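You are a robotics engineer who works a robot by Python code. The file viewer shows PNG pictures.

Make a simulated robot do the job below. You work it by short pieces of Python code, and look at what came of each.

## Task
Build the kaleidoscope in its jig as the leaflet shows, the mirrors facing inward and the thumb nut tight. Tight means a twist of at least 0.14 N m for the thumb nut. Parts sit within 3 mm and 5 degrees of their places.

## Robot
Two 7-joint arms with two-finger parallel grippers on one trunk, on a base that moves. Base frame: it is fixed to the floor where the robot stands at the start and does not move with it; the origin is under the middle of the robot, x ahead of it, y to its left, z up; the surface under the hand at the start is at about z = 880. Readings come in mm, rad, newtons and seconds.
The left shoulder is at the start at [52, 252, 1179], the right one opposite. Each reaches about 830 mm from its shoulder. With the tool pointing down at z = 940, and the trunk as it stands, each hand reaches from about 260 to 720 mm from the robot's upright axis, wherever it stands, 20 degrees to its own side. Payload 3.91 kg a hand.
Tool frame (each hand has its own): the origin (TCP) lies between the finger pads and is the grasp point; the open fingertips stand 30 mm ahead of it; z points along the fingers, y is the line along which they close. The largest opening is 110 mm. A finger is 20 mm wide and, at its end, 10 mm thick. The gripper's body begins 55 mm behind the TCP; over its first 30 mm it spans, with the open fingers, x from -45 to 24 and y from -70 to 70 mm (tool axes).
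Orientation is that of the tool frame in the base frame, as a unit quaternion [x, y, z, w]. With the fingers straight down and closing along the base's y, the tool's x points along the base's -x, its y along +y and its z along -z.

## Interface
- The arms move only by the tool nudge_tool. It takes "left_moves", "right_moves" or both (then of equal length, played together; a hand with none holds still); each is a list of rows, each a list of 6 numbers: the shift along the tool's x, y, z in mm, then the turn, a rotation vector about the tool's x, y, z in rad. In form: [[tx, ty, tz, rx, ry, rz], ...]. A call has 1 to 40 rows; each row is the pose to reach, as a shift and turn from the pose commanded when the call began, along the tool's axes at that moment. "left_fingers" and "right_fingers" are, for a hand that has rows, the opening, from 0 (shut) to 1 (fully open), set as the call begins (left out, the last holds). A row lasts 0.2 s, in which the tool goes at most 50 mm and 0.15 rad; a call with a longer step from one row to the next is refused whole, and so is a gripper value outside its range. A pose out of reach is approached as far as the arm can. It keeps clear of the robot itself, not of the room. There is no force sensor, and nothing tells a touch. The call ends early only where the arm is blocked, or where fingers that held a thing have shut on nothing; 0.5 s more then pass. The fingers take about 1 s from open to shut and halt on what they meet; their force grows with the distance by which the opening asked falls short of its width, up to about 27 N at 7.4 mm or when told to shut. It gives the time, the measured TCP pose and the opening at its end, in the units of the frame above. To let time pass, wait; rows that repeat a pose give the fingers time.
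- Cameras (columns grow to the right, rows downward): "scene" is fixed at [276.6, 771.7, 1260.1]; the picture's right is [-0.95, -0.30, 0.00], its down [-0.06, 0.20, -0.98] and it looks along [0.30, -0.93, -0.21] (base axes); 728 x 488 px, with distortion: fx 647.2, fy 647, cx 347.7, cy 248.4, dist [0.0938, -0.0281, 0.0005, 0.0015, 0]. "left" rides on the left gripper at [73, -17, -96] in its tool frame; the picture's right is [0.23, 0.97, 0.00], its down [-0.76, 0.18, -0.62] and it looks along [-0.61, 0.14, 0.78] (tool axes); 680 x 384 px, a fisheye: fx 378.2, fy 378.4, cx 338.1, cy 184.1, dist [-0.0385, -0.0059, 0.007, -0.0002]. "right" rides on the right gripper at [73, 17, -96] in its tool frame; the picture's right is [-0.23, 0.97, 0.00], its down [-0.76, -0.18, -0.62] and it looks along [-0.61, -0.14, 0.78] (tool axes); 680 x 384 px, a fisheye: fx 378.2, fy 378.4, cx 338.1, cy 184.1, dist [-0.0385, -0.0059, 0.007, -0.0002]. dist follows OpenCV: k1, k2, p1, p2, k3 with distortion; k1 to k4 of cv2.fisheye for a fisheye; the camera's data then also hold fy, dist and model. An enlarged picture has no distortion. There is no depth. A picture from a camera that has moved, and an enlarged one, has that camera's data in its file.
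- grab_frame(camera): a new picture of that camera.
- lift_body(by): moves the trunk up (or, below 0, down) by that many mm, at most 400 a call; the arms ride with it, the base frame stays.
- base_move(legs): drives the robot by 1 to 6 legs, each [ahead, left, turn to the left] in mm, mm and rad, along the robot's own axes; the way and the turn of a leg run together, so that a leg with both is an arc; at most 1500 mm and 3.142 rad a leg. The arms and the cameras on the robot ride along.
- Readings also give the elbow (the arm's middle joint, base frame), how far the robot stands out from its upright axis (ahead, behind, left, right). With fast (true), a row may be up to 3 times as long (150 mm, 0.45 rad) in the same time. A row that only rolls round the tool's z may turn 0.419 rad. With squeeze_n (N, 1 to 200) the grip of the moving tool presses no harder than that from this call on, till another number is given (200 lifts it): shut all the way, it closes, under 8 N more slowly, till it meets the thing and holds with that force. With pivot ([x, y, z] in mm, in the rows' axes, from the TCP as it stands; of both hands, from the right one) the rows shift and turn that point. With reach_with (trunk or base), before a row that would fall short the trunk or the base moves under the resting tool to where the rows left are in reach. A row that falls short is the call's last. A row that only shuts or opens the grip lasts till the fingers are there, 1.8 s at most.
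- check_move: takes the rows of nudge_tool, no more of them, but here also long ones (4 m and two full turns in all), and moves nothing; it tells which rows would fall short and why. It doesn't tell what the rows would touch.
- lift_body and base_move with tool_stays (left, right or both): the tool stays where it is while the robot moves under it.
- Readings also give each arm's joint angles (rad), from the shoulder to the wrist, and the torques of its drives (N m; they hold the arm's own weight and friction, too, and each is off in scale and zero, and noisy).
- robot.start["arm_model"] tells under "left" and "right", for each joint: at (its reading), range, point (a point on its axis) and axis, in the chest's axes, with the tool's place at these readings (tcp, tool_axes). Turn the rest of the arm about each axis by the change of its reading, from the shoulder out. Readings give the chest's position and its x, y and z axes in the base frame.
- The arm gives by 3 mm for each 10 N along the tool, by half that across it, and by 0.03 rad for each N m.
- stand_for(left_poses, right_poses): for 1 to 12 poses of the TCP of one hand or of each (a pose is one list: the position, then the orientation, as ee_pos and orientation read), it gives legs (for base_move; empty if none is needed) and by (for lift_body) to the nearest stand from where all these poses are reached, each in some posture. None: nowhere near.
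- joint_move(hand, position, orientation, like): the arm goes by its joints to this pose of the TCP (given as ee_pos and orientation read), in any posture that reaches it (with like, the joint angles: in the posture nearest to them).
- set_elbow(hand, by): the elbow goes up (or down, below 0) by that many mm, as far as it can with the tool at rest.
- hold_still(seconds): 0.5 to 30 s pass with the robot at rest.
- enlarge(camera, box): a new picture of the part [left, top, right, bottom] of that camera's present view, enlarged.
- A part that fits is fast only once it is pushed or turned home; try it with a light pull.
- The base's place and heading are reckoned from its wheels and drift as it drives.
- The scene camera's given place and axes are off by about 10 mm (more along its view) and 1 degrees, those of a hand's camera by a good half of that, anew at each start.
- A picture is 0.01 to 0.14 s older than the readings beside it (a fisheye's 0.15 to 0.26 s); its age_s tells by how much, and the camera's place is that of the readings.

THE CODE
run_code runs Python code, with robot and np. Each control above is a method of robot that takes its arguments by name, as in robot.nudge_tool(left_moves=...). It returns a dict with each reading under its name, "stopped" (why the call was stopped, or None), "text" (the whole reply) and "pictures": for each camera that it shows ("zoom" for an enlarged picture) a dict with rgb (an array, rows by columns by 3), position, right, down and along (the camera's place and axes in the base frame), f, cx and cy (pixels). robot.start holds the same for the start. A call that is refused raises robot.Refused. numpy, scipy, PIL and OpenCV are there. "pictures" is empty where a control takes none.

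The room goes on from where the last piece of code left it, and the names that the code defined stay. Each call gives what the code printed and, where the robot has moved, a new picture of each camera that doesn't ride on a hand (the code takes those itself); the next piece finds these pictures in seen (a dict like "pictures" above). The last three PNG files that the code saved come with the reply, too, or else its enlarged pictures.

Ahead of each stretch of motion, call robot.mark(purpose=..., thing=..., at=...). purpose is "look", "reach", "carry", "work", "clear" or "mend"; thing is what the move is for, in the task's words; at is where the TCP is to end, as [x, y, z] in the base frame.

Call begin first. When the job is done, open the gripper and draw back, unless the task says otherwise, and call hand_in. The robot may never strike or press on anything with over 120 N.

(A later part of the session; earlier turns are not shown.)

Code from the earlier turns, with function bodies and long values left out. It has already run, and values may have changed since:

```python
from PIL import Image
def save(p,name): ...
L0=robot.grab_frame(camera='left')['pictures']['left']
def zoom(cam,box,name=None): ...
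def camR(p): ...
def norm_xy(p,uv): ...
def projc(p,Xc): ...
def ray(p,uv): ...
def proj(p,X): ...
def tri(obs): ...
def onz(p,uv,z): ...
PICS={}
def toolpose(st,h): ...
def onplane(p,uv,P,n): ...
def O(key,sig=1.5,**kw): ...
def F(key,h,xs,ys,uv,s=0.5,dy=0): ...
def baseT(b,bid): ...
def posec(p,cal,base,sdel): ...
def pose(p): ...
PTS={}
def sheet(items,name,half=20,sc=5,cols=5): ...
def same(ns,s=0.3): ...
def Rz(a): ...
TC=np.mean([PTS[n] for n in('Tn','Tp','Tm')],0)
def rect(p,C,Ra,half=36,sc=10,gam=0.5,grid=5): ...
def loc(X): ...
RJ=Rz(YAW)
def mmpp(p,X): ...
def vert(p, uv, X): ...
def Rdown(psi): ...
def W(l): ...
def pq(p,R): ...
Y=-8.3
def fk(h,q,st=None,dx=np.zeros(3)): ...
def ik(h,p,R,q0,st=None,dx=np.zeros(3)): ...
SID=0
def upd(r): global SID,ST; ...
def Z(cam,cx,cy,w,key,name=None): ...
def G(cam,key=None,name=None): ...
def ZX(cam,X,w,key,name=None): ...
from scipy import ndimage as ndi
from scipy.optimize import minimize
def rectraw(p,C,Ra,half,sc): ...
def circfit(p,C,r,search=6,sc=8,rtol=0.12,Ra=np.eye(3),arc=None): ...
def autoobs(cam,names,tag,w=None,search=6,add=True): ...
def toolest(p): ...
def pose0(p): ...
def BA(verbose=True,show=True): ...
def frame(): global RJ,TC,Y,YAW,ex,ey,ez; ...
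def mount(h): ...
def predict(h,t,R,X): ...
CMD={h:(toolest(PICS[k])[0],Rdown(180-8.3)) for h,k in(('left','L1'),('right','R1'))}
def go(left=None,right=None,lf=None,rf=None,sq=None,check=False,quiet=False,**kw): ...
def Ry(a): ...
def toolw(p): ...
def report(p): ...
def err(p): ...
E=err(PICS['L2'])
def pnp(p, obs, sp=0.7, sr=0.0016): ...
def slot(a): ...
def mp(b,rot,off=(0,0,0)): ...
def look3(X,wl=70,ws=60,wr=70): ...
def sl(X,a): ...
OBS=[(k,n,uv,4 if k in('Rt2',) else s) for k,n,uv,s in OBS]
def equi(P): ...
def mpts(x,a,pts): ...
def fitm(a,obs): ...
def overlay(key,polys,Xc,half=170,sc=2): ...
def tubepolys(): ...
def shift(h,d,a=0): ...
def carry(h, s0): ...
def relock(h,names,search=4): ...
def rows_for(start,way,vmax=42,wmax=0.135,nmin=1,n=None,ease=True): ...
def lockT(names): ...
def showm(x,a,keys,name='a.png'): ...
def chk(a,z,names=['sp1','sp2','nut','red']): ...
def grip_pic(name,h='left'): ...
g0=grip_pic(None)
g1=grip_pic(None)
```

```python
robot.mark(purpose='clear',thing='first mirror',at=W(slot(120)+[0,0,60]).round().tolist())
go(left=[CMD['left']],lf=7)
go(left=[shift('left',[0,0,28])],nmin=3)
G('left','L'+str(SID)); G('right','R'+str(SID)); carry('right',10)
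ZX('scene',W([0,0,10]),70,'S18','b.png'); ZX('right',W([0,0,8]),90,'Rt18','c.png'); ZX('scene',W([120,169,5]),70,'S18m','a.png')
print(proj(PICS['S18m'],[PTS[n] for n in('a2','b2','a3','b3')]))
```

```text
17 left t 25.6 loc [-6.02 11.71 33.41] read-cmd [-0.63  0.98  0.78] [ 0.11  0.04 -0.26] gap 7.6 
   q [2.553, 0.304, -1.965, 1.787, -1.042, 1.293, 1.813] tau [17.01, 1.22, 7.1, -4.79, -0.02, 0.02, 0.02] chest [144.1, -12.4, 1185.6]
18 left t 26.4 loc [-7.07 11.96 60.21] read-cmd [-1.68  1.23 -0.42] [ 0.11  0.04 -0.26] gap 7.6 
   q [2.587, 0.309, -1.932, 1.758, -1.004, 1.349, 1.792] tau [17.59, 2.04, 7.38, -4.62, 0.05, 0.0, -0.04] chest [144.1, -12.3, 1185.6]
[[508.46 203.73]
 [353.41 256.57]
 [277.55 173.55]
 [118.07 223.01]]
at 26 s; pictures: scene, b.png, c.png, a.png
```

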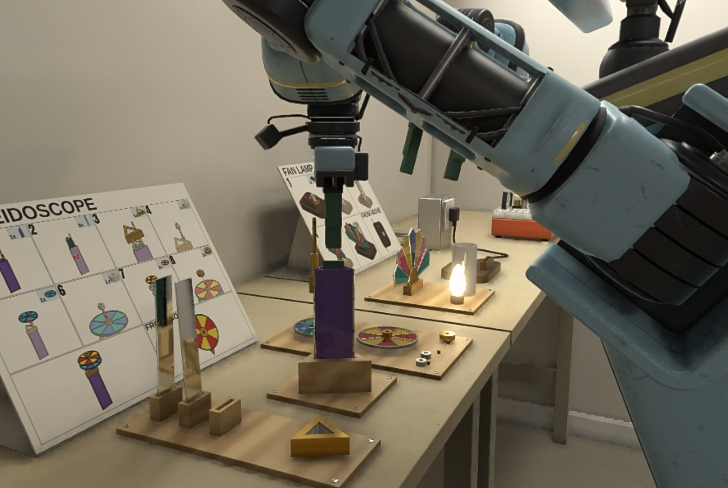

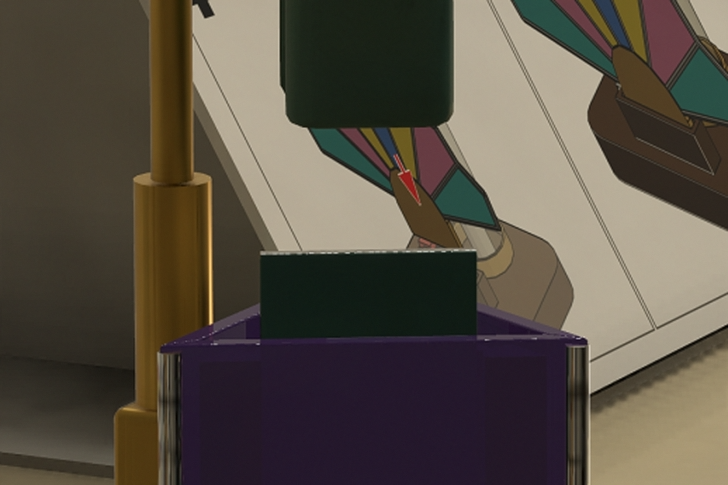

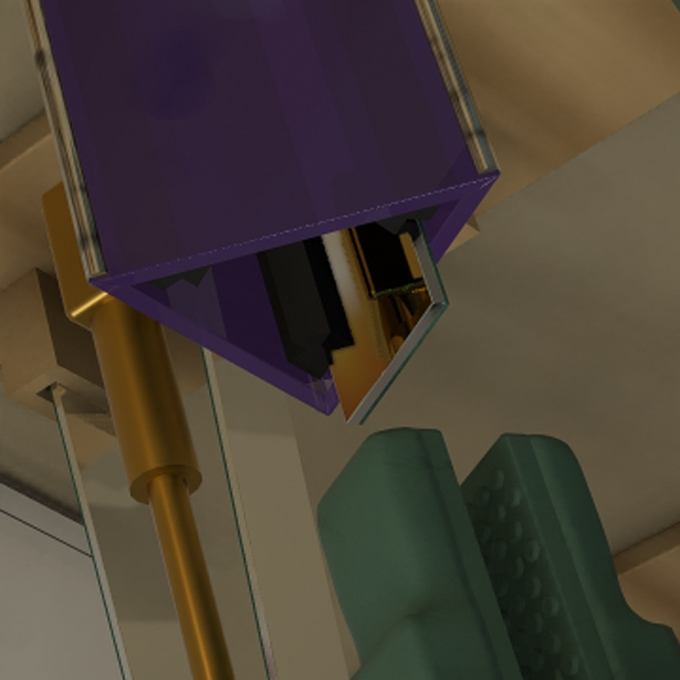

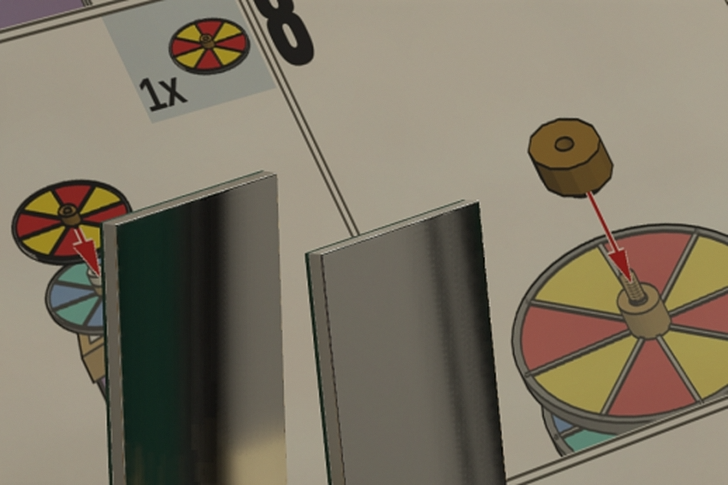

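```python
robot.mark(purpose='reach',thing='second mirror',at=W([105,154.4,19]).round().tolist())
def tp(l,rot): return W(l)-E,Rdown(270+Y+rot)
E=RJ@np.array([-0.5,0.3,0.7])
way=[tp((5,55,72),90),tp((80,140,66),15),tp((105,154.4,52),0),tp((105,154.4,19.3),0)]
go(left=way,lf=28,vmax=30)
s=str(SID); G('left','L'+s)
ZX('left',W([110,160,8]),130,'Lf'+s,'a.png'); ZX('scene',W([115,160,5]),100,'S'+s,'b.png'); ZX('left',W([143,169,8]),113,'Lm'+s,'c.png')
it=autoobs('left',['M1','M2'],'L'+s); print(proj(PICS['Lm'+s],[PTS['a3'],PTS['b3']]))
```

```text
19 left t 30.8 loc [102.46 154.77  18.81] read-cmd [-3.04  0.67  0.21] [-0.07 -0.09 -0.14] gap 27.6 
   q [2.271, 0.586, -1.768, 1.522, -1.318, 1.559, -0.667] tau [19.78, -0.21, 7.92, -2.2, -0.07, -0.11, 0.07] chest [144.2, -12.4, 1185.2]
L19_M1 [-2.37  1.  ] 3.11 0.39
L19_M2 [-1.8  0.8] 3.79 0.33
[[357.87 174.81]
 [358.73 510.89]]
at 31 s; pictures: scene, a.png, b.png, c.png
```

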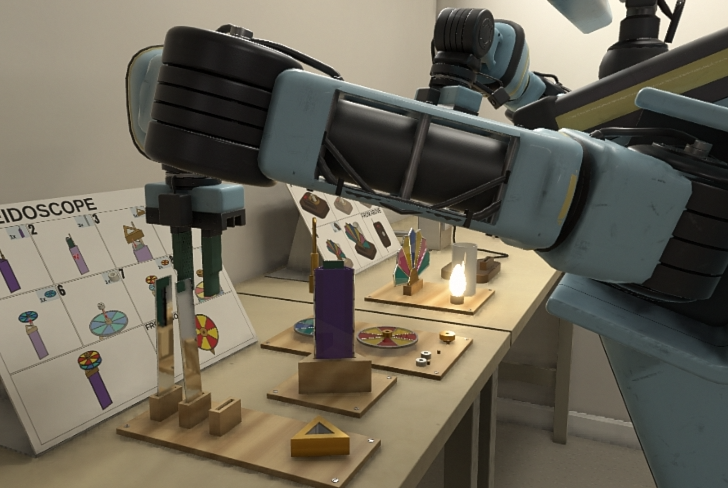

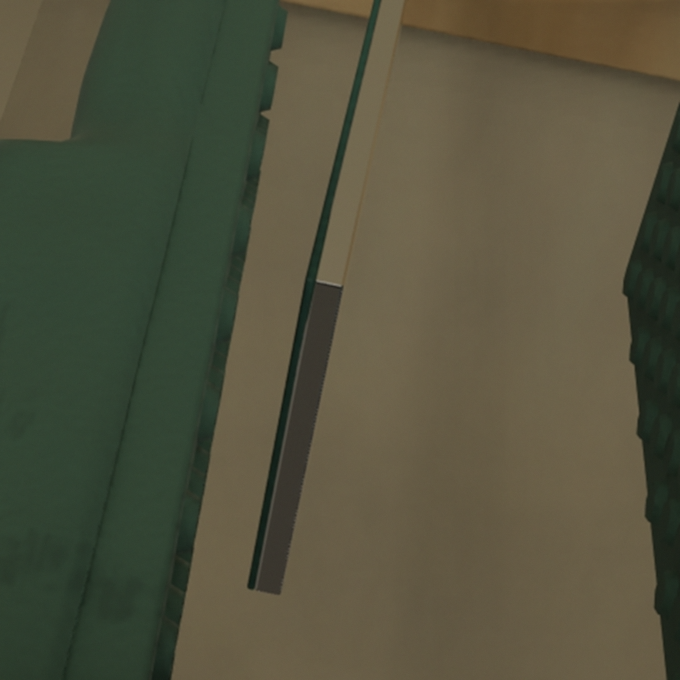

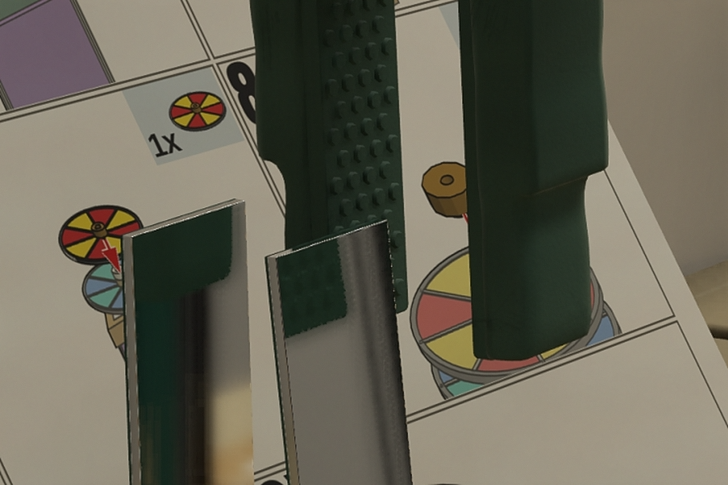

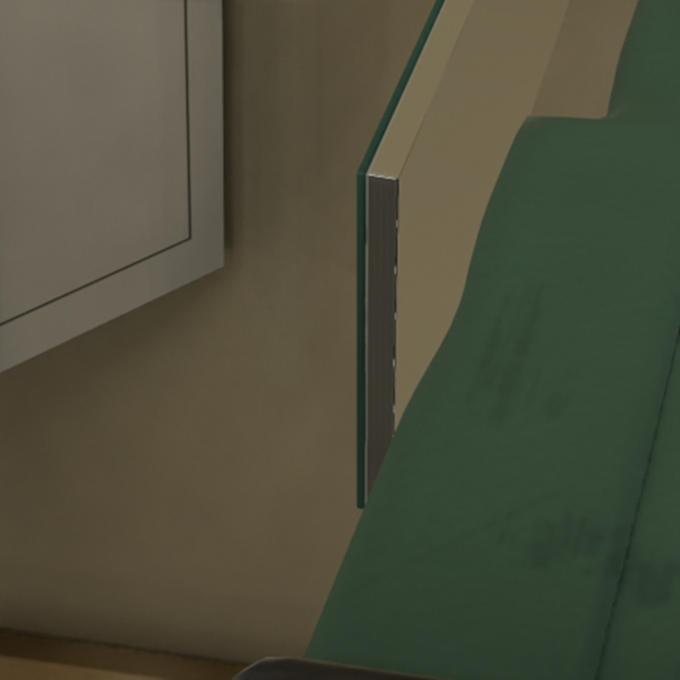

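```python
O('Lm19',a3=(399,180))
pnp(PICS['L19'],[(k,PTS[n],uv) for k,n,uv,s in OBS if PICS[k]['sid']==19 and PICS[k]['cam']=='left'],1.2,.002); report(PICS['L19'])
t,R=toolw(PICS['L19']); X,e=tri([(PICS['Lf19'],(342,287)),(PICS['S19'],(387,220))]); print(loc(X),e,(X-t)@R, loc(PTS['a3']))
assert abs(loc(t)[0]-105)<0.9
go(left=[CMD['left']],lf=0,sq=9,nmin=3)
g0=grip_pic(None)
robot.mark(purpose='carry',thing='second mirror',at=W([11.6,-15,32]).round().tolist())
go(left=[shift('left',[0,0,18])],nmin=4)
g1=grip_pic(None)
Image.fromarray(np.hstack([g0['rgb'][:,170:510],g1['rgb'][:,170:510]])).save('a.png'); ZX('scene',W([115,160,20]),100,'S21','b.png');ZX('scene',W([105,169,-140]),70,'S21b','c.png');
```

```text
pnp [ 2.27 -0.6   0.53] [-0.01 -0.05  0.1 ] res [-0.75 -0.33  0.74  0.07 -0.14  0.07]
left seen [105.98 153.59  18.68] seen-cmd [ 0.48 -0.51  0.08] [-0.05 -0.18 -0.16]
[113.3  155.58   8.  ] [0.06 0.06] [-2.01 -7.28 10.7 ] [143.4  155.62   8.1 ]
Traceback (most recent call last):
  File "code48", line 4, in <module>
    assert abs(loc(t)[0]-105)<0.9
           ^^^^^^^^^^^^^^^^^^^^^^
AssertionError
at 31 s; pictures: none, as the robot has not moved
```

```python
go(left=[shift('left',[-0.9,0.6,0])],lf=0,sq=9,nmin=5)
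g0=grip_pic(None)
robot.mark(purpose='carry',thing='second mirror',at=W([11.6,-15,32]).round().tolist())
go(left=[shift('left',[0,0,18])],nmin=4)
g1=grip_pic(None)
Image.fromarray(np.hstack([g0['rgb'][:,170:510],g1['rgb'][:,170:510]])).save('a.png'); ZX('scene',W([115,160,20]),100,'S21','b.png');ZX('scene',W([105,169,-140]),70,'S21b','c.png');
```

```text
20 left t 33.4 loc [103.74 155.05  18.11] read-cmd [-0.86  0.35 -0.49] [ 0.01 -0.16 -0.14] gap 2.0 
   q [2.271, 0.59, -1.768, 1.527, -1.318, 1.559, -0.665] tau [19.74, -0.28, 8.14, -2.87, 0.07, -0.06, 0.0] chest [144.3, -12.4, 1185.2]
21 left t 34.4 loc [103.23 154.37  36.91] read-cmd [-1.37 -0.33  0.31] [-0.07 -0.09 -0.14] gap 2.0 
   q [2.295, 0.585, -1.751, 1.506, -1.299, 1.593, -0.675] tau [20.23, -0.74, 8.11, -2.95, 0.05, 0.0, -0.02] chest [144.3, -12.4, 1185.2]
at 34 s; pictures: scene, a.png, b.png, c.png
```

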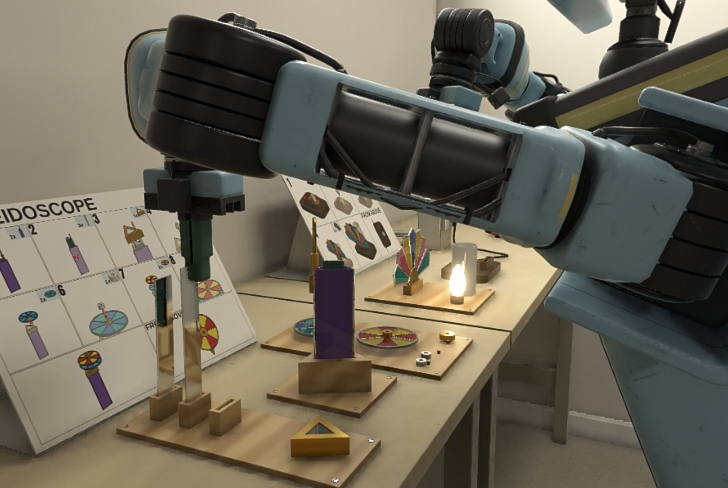

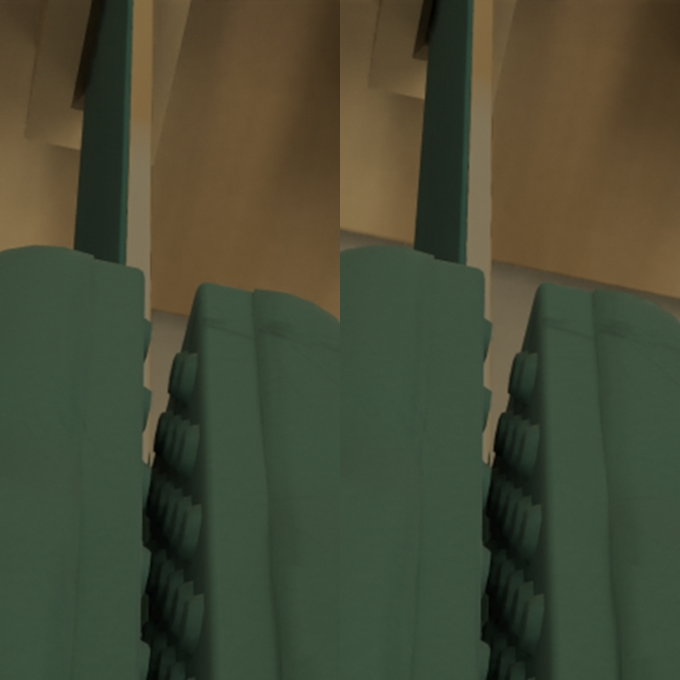

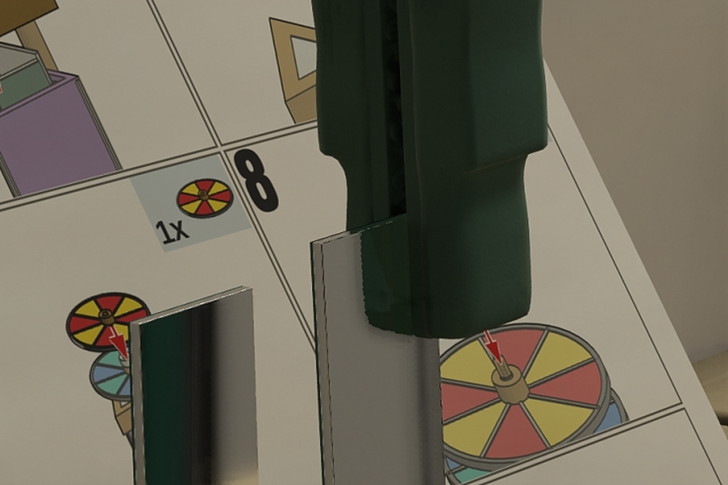

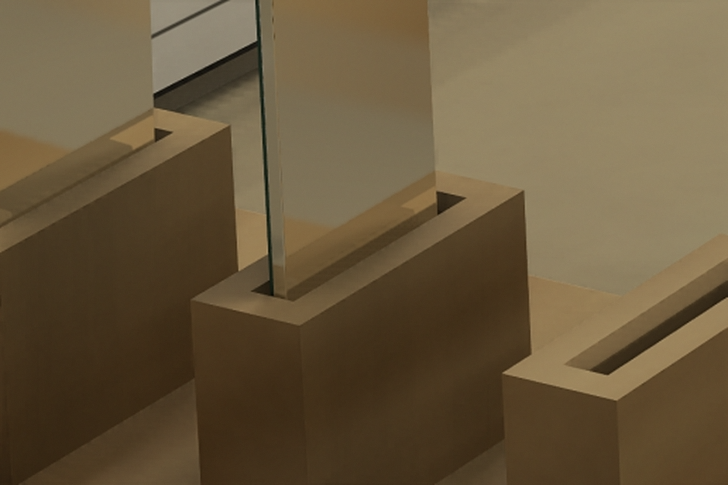

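```python
def edgeimg(p,sg=1.2):
    t=np.log(p['rgb'].astype(float)+12)
    return ndi.gaussian_filter(t,(sg,sg,0),order=(0,1,0)),ndi.gaussian_filter(t,(sg,sg,0),order=(1,0,0))
def segsamples(p,segs,step=0.6):
    U=[];N=[]
    for A_,B_ in segs:
        n=max(3,int(np.linalg.norm(A_-B_)/step)); uv=proj(p,np.linspace(A_,B_,n)); d=uv[-1]-uv[0]; d/=np.linalg.norm(d)+1e-9
        U.append(uv); N.append(np.tile([-d[1],d[0]],(n,1)))
    return np.vstack(U),np.vstack(N)
def escore(J,U,N):
    f=lambda A_: ndi.map_coordinates(A_,[U[...,1],U[...,0]],order=1,mode='constant')
    return (np.maximum(f(J[0])*N[:,0]**2+2*f(J[1])*N[:,0]*N[:,1]+f(J[2])*N[:,1]**2,0)**0.25).sum(-1)
def tensor(p):
    if 'J' not in p: gx,gy=edgeimg(p); p['J']=[(gx*gx).sum(2).astype('f4'),(gx*gy).sum(2).astype('f4'),(gy*gy).sum(2).astype('f4')]
    return p['J']
def cylsegs(p,C,r,z0,z1):
    c,_=pose(p); d=(C-c)[:2]; L=np.linalg.norm(d); d/=L; out=[]
    for s in(1,-1):
        o=r*(s*np.array([-d[1],d[0]])*np.sqrt(1-(r/L)**2)-d*r/L); out.append((np.r_[C[:2]+o,z0],np.r_[C[:2]+o,z1]))
    return out
def bestshift(p,segs,rng=22):
    U,N=segsamples(p,segs); J=tensor(p); g=np.arange(-rng,rng+1,1.0); S=np.stack(np.meshgrid(g,g),-1).reshape(-1,1,2)
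    s0=S[escore(J,U+S,N).argmax(),0]
    return minimize(lambda d:-escore(J,U+d,N),s0,method='Nelder-Mead',options=dict(initial_simplex=np.vstack([s0,s0+0.5*np.eye(2)]),xatol=0.02)).x
def align(key,rim=True,rng=22):
    p=PICS[key]; segs=[]; z=TC[2]
    if rim:
        for X,_ in tubepolys()[:2]: segs+=list(zip(X[:-1],X[1:]))
    if p['cam']!='left': segs+=cylsegs(p,PTS['Ps'],5.14,z-8,z+15)+cylsegs(p,PTS['Ps'],2.8,z+17,z+35)
    d=bestshift(p,segs,rng); p['cx']+=d[0]; p['cy']+=d[1]; print(key,'shift px',d,'mm',d*mmpp(p,TC))
def chk(a,z,x=None):
    s=str(SID); G('left','L'+s); G('right','R'+s); carry('right',10); X=W(slot(a)*0.5+[0,0,3])
    ZX('left',X,85,'Lt'+s); ZX('scene',X,60,'S'+s); ZX('right',X,70,'Rt'+s)
    for k in('Lt','Rt','S'): align(k+s,rng=30 if k=='Lt' else 18)
    showm(np.array([11.63,0,z,0]),a,['Lt'+s,'Rt'+s,'S'+s])
LB=188.3; off=(-15,0,0); E=RJ@np.array([-0.3,-0.4,0.0])
way=[shift('left',[0,0,35])]+[mp(b,0,off) for b in [(70,140,-40),(16,70,19),(12.2,15,19),(12.2,0,14),(12.2,0,3)]]
go(left=way,vmax=22)
chk(0,3)
```

```text
22 left t 37.9 loc [  9.33 -13.14 192.91] read-cmd [-3.17  1.46  1.61] [-0.07 -0.09 -0.14] gap 2.0 
   q [2.557, 0.208, -1.595, 1.386, -1.012, 1.765, -0.349] tau [17.33, 1.9, 6.78, -4.83, -0.11, -0.11, -0.01] chest [144.2, -12.2, 1185.8]
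Lt22 shift px [13.69 -0.29] mm [ 1.49 -0.03]
Rt22 shift px [-1.58 -1.72] mm [-0.22 -0.24]
S22 shift px [-0.24 -1.08] mm [-0.03 -0.12]
at 38 s; pictures: scene, a.png, b.png, c.png
```

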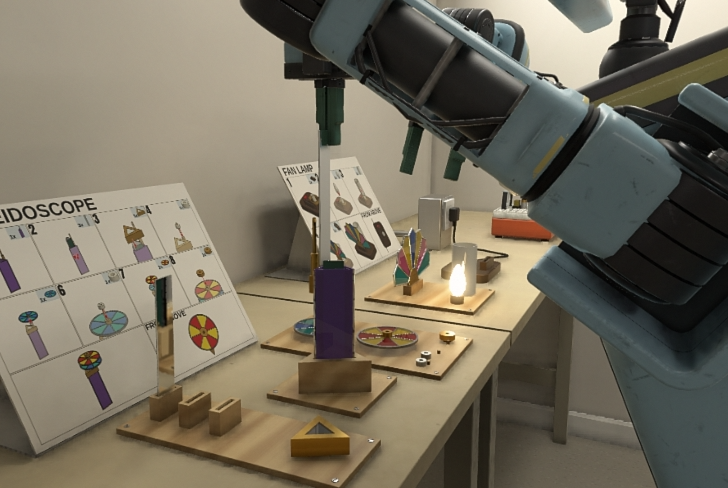

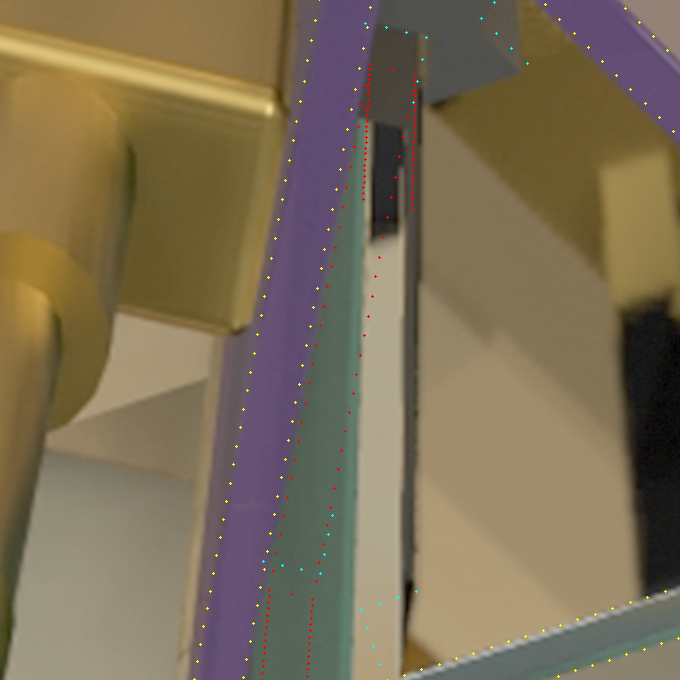

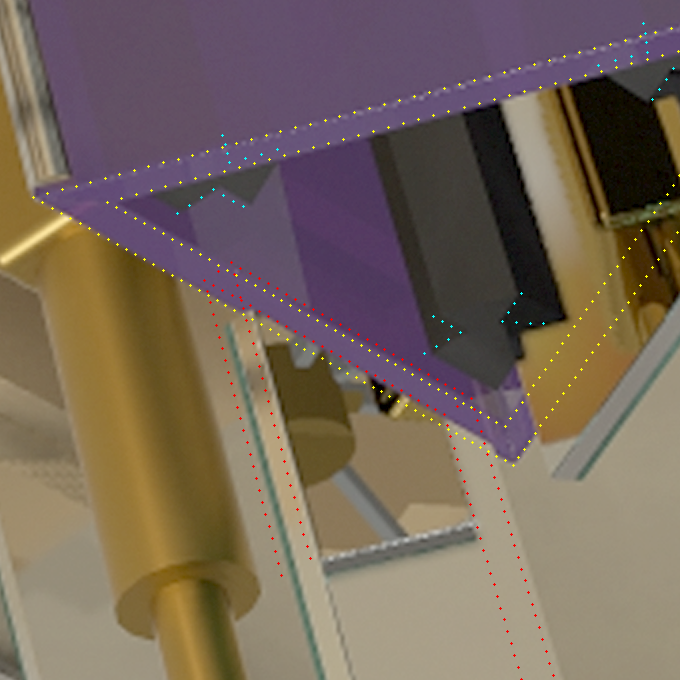

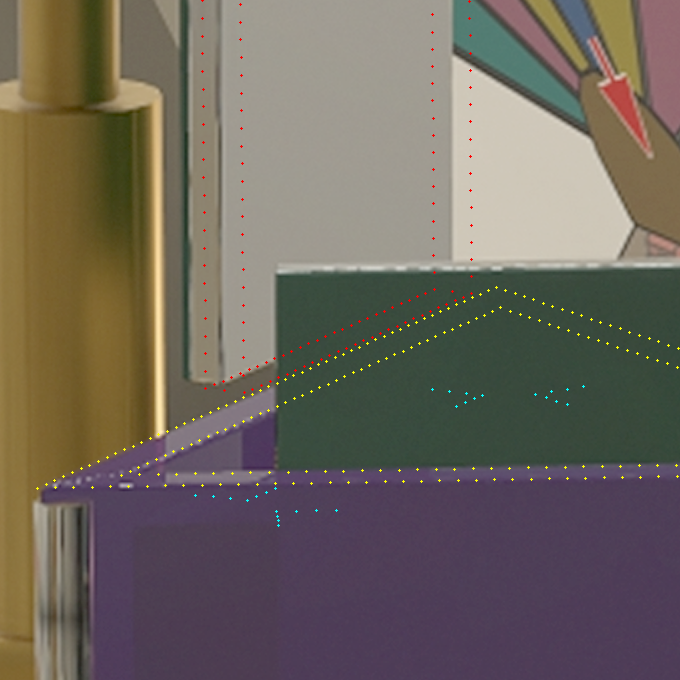

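```python
def fito(a,z,obs):
    s=str(SID); X=mpts(np.array([11.63,0,z,0]),a,[0,0,0])[0]
    return fitm(a,[(k+s,sx,sy,proj(PICS[k+s],X)[0]-170+np.array(uv)/2) for k,sx,sy,uv in obs])
x=fito(0,3,[('Lt',1,-1,(359,116)),('Lt',-1,-1,(403,128)),('Rt',1,-1,(227,324)),('S',1,1,(188,380)),('S',-1,1,(224,384))])
it=autoobs('left',['J2','M1','M2','M4'],'L22',add=False); sheet(it,'a.png',half=50,sc=2)
ZX('scene',W([11,0,170]),70,'S22t','b.png'); print(proj(PICS['S22t'],mpts(x,0,[[1.2,13.8,177.3],[-1.2,13.8,177.3],[-1.2,-13.8,150]])))
t,R=toolw(PICS['L22']); print(loc(t))
p=dict(PICS['Lt22']); uv=proj(p,mpts(x,0,[0,0,0]))[0]; p['cx']-=13.69; p['cy']+=0.29; print('foot in tool',(onplane(p,uv,t+R[:,2]*LB,R[:,2])-t)@R)
```

```text
foot (out, side, up, yaw) [11.67  2.46  4.26  0.91] res [-2.02  1.64 -1.3   0.51  0.12 -7.82 -0.54 -2.2   0.77 -2.15  0.91]
L22_J2 [-1.21 -0.62] 3.17 0.29
L22_M1 [-0.88 -0.57] 3.11 0.29
L22_M2 [-5.81  1.29] 3.77 0.07
L22_M4 [-2.48 -1.19] 3.69 0.28
[[290.43 152.81]
 [307.75 152.99]
 [408.85 365.67]]
[  9.9  -13.6  192.09]
foot in tool [-16.38   0.08 188.3 ]
at 38 s; pictures: a.png, b.png
```

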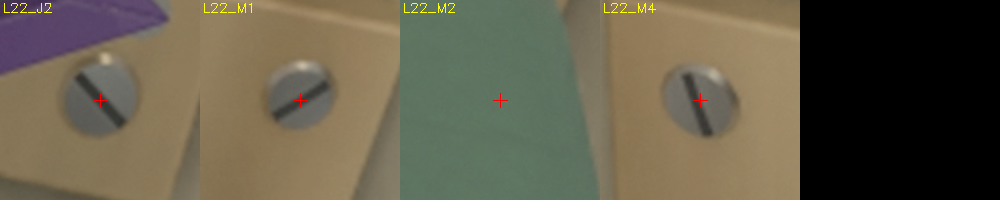

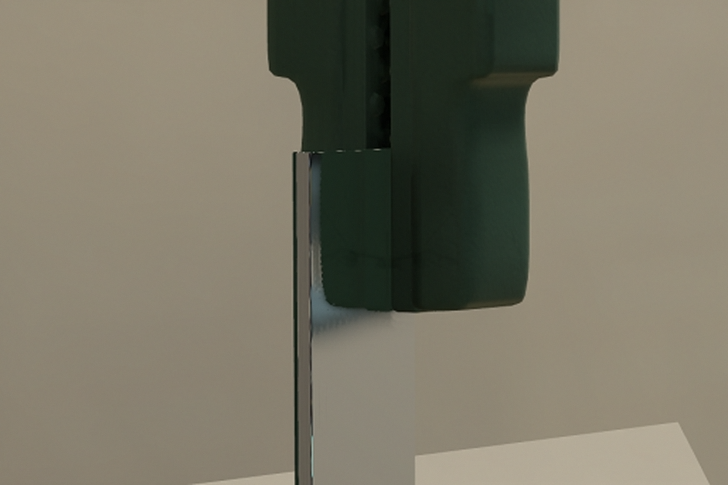

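```python
go(left=[shift('left',[0,-2.1,-2.5],0),shift('left',[0,-2.1,-5.5],0)],nmin=4)
chk(0,-1.5)
```

```text
23 left t 38.8 loc [ 10.36 -16.02 189.41] read-cmd [-2.14  0.68  3.61] [ 0.01 -0.16 -0.14] gap 2.0 
   q [2.55, 0.206, -1.597, 1.389, -1.019, 1.758, -0.346] tau [15.72, 1.63, 5.67, -4.04, 0.02, -0.05, 0.02] chest [142.8, -12.8, 1186.5]
Lt23 shift px [10.7  11.36] mm [1.15 1.23]
Rt23 shift px [-2.18 -1.8 ] mm [-0.31 -0.25]
S23 shift px [-0.63 -1.25] mm [-0.07 -0.14]
at 39 s; pictures: scene, a.png, b.png, c.png
```

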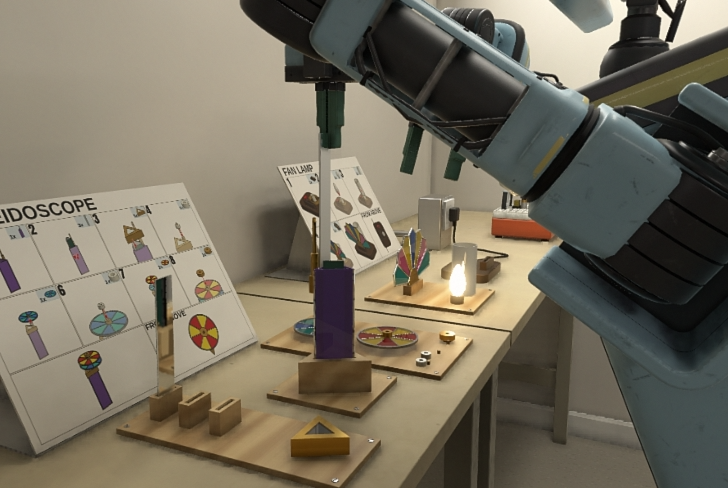

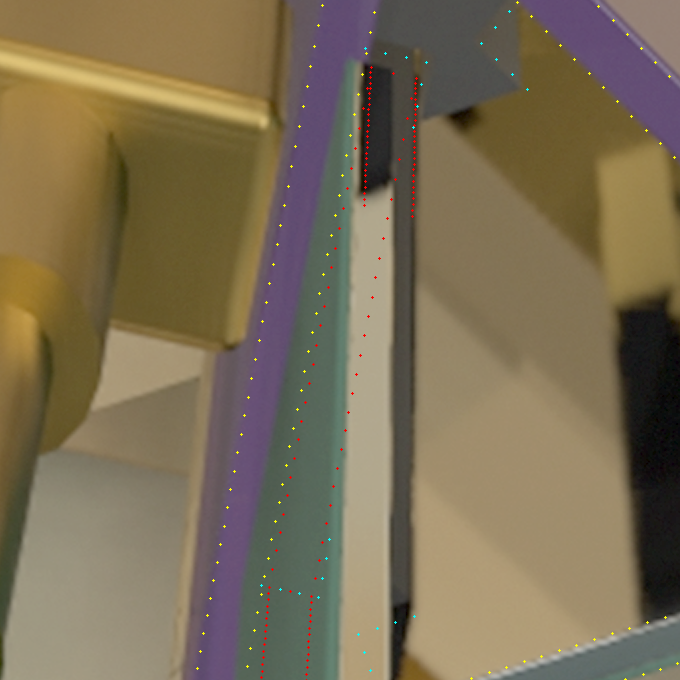

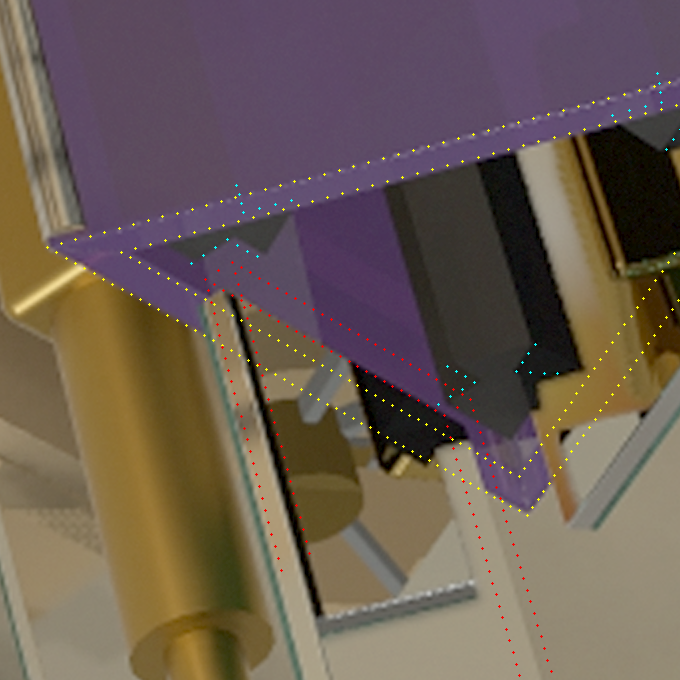

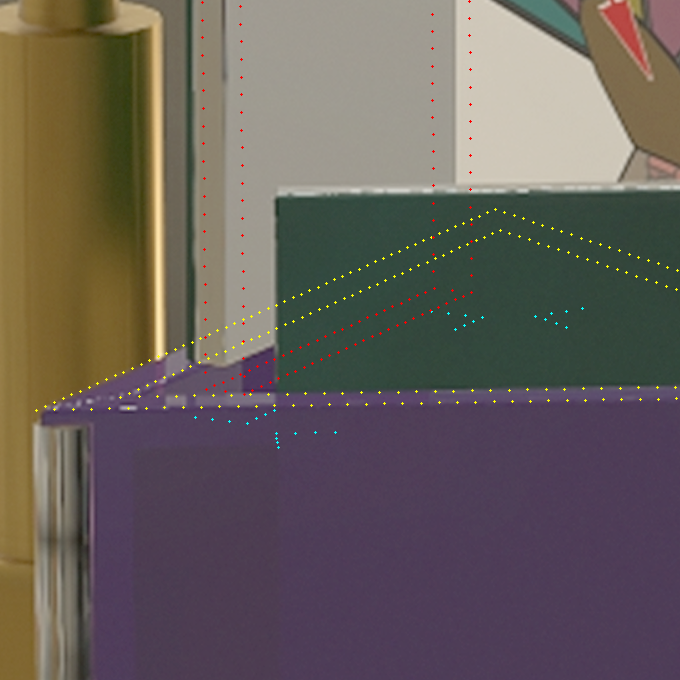

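```python
x=fito(0,-1.5,[('Lt',1,-1,(347,58)),('Lt',-1,-1,(393,68)),('Rt',1,-1,(200,303)),('Rt',-1,-1,(224,290)),('S',1,1,(192,362)),('S',-1,1,(228,367))])
go(left=[shift('left',[0,0,2.3],0),shift('left',[-0.9,0.2,2.3],0),shift('left',[-0.9,0.2,0],0)],n=5)
chk(0,-1.5)
```

```text
foot (out, side, up, yaw) [12.78 -0.36 -0.06  0.23] res [ 0.98  2.04  0.64  2.26 -3.84 -0.41 -2.46 -2.61 -0.49 -0.7   0.62 -1.06  0.23]
24 left t 39.9 loc [  8.72 -17.27 187.31] read-cmd [-2.88 -0.77  1.51] [ 0.01 -0.16 -0.14] gap 2.0 
   q [2.552, 0.206, -1.595, 1.393, -1.019, 1.758, -0.342] tau [16.13, 1.43, 5.83, -3.73, 0.13, -0.05, 0.01] chest [142.8, -12.8, 1186.4]
Lt24 shift px [20.06  5.83] mm [2.16 0.63]
Rt24 shift px [-3.26 -2.23] mm [-0.46 -0.31]
S24 shift px [-0.45 -1.2 ] mm [-0.05 -0.13]
at 40 s; pictures: scene, a.png, b.png, c.png
```

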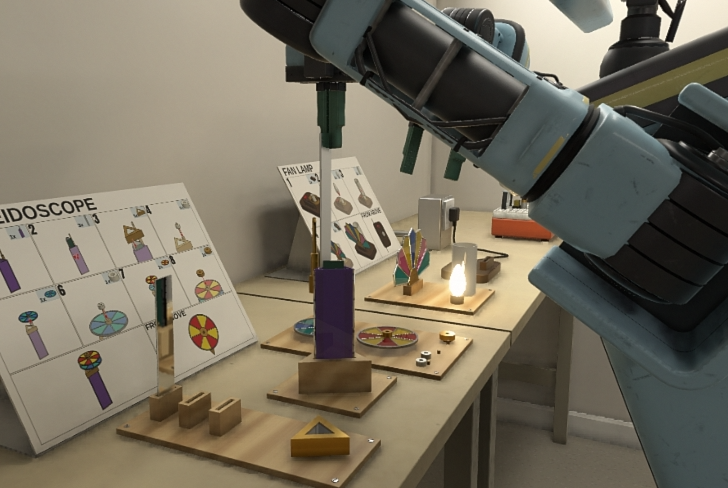

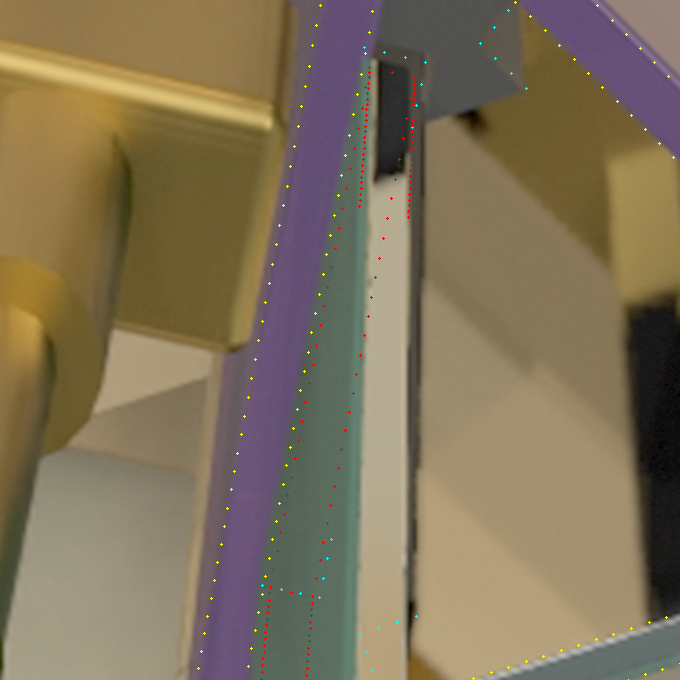

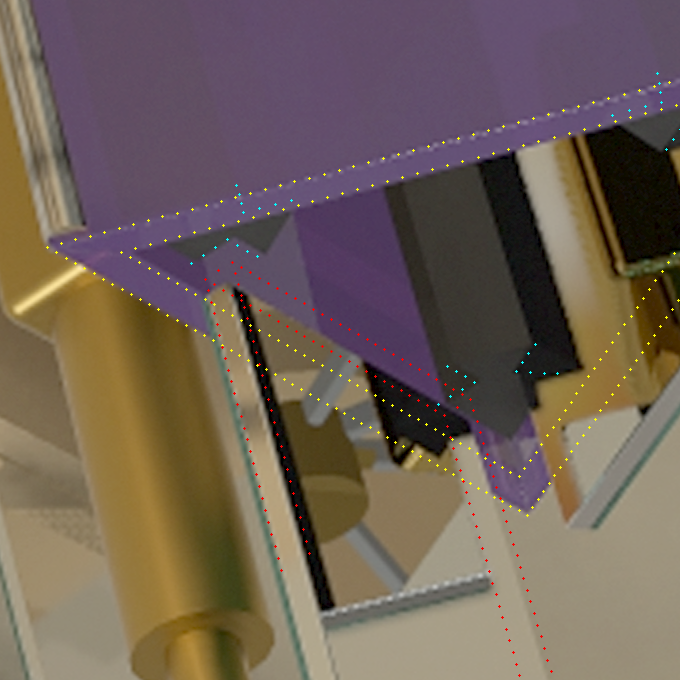

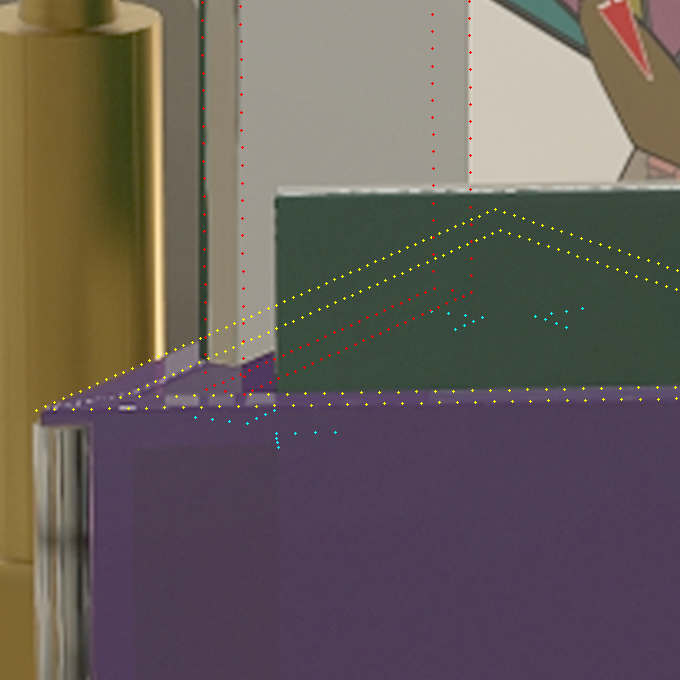

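```python
x=fito(0,-1.5,[('Lt',1,-1,(364,56)),('Lt',-1,-1,(410,66)),('Rt',1,-1,(204,296)),('Rt',-1,-1,(229,283)),('S',1,1,(202,362)),('S',-1,1,(239,367))])
go(left=[shift('left',[-0.2,0.1,1.8],0),shift('left',[-0.55,0.6,1.8],0),shift('left',[-0.55,0.6,0],0)],n=5)
chk(0,-1.5)
```

```text
foot (out, side, up, yaw) [12.11 -0.68 -0.05 -0.46] res [ 0.26  1.47 -0.05  1.98 -2.68 -0.76 -1.63 -2.92 -0.06 -0.88  0.43 -1.19 -0.46]
25 left t 41.0 loc [  9.28 -16.28 188.31] read-cmd [-1.77 -0.38  2.51] [-0.06 -0.25 -0.14] gap 2.0 
   q [2.552, 0.209, -1.595, 1.398, -1.018, 1.756, -0.339] tau [15.97, 1.64, 5.67, -3.67, 0.03, 0.07, 0.07] chest [142.9, -12.9, 1186.4]
Lt25 shift px [4.1 6. ] mm [0.44 0.65]
Rt25 shift px [-1.99 -0.87] mm [-0.28 -0.12]
S25 shift px [-0.69 -1.  ] mm [-0.08 -0.11]
at 41 s; pictures: scene, a.png, b.png, c.png
```

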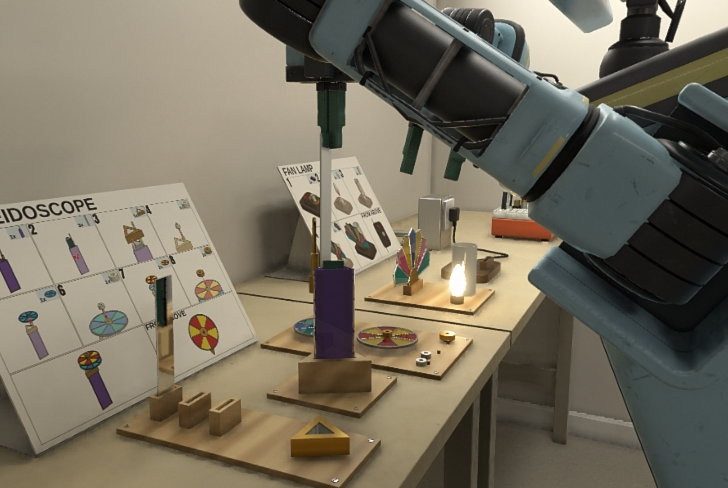

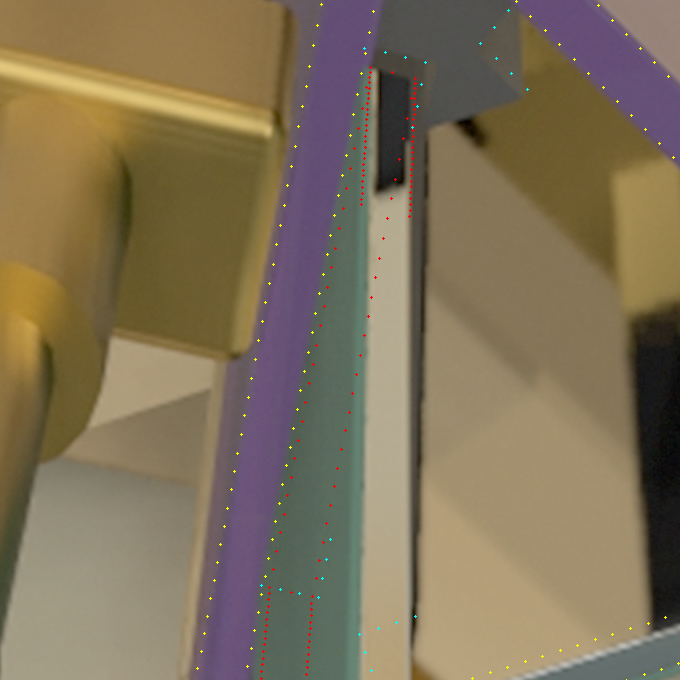

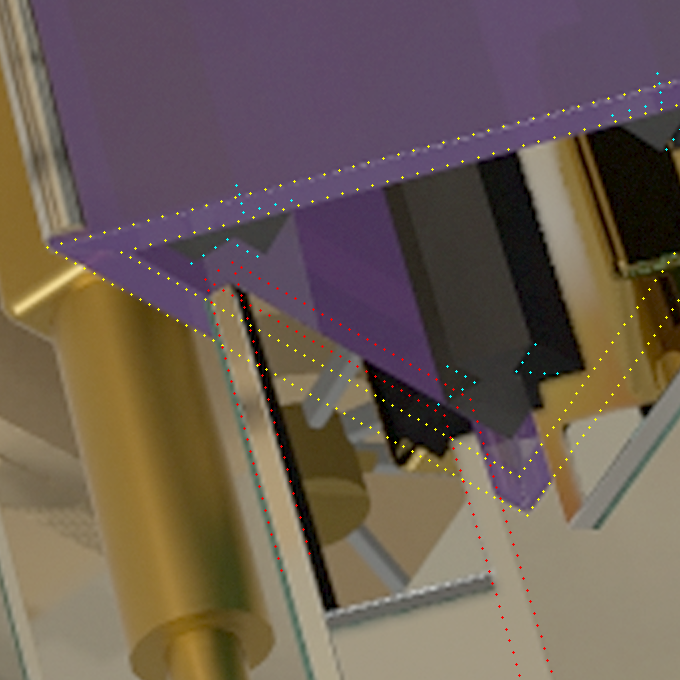

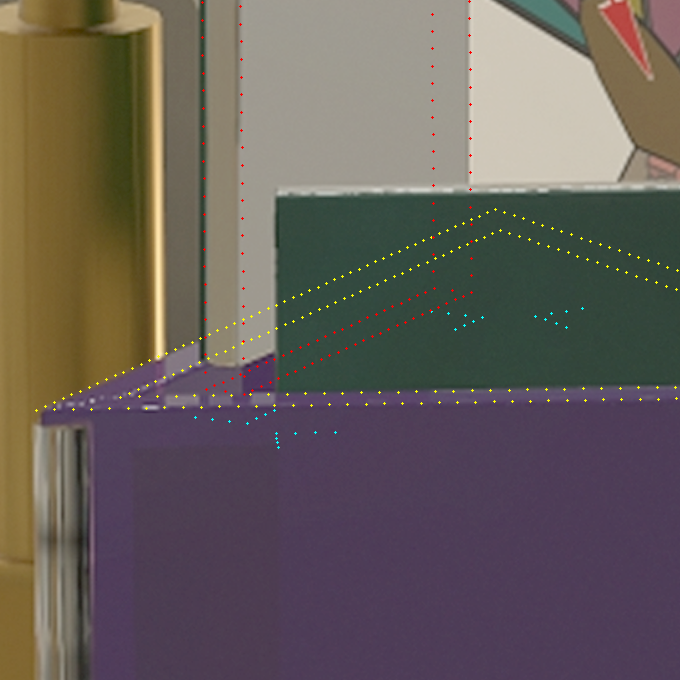

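```python
go(left=[shift('left',[0,0,3.2],0)],nmin=3)
chk(0,1.0)
```

```text
26 left t 41.7 loc [  8.46 -16.2  190.31] read-cmd [-2.59 -0.3   1.31] [-0.09  0.07 -0.14] gap 2.0 
   q [2.552, 0.206, -1.593, 1.393, -1.016, 1.761, -0.342] tau [18.09, 1.97, 6.93, -4.59, -0.01, -0.12, 0.04] chest [143.2, -12.8, 1186.3]
Lt26 shift px [16.76 12.56] mm [1.81 1.36]
Rt26 shift px [-1.14 -0.77] mm [-0.16 -0.11]
S26 shift px [-0.32 -1.12] mm [-0.04 -0.13]
at 42 s; pictures: scene, a.png, b.png, c.png
```

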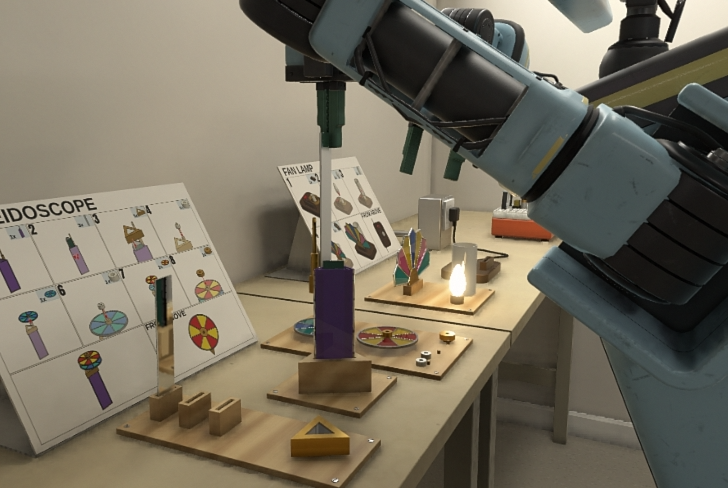

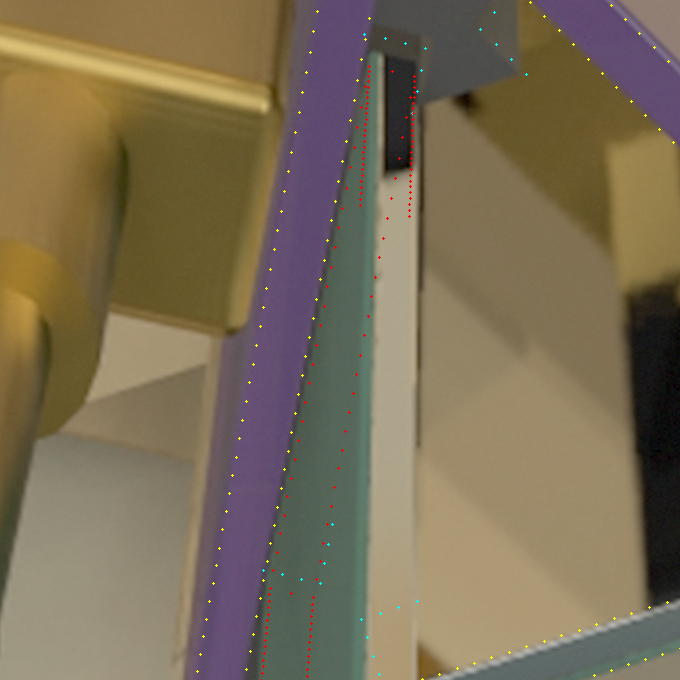

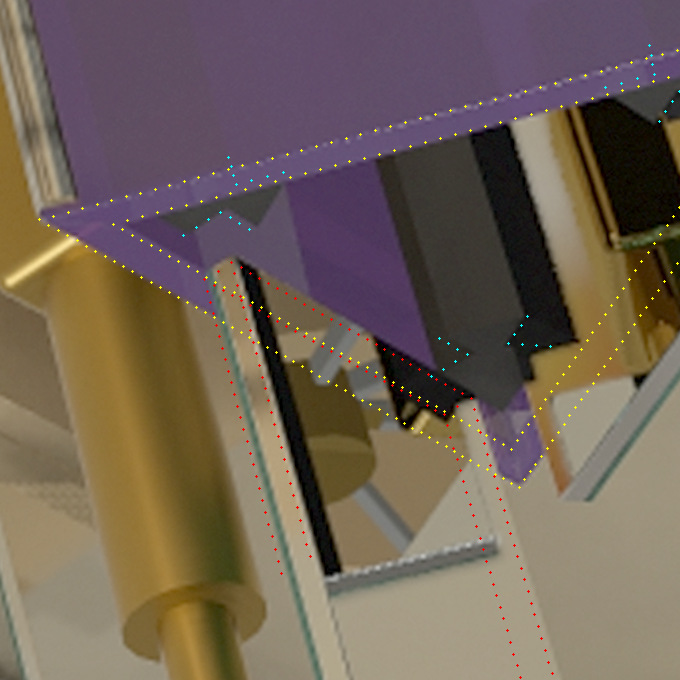

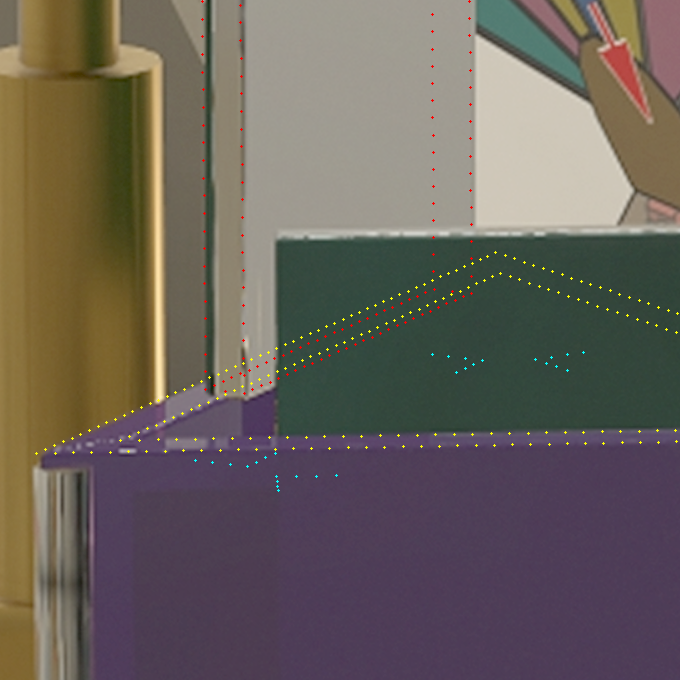

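```python
go(left=[shift('left',[-0.5,0.55,-0.8],0),shift('left',[-0.5,0.55,-2.8],0)],n=3)
chk(0,-2.0)
```

```text
27 left t 42.4 loc [  8.61 -14.46 187.11] read-cmd [-1.94  0.89  0.91] [-0.07 -0.09 -0.14] gap 2.0 
   q [2.55, 0.211, -1.595, 1.401, -1.018, 1.756, -0.339] tau [17.52, 2.58, 6.77, -4.59, 0.01, -0.05, -0.01] chest [143.2, -12.8, 1186.4]
Lt27 shift px [14.97  8.8 ] mm [1.6  0.94]
Rt27 shift px [-2.24 -2.51] mm [-0.31 -0.35]
S27 shift px [-0.31 -1.13] mm [-0.03 -0.13]
at 42 s; pictures: scene, a.png, b.png, c.png
```

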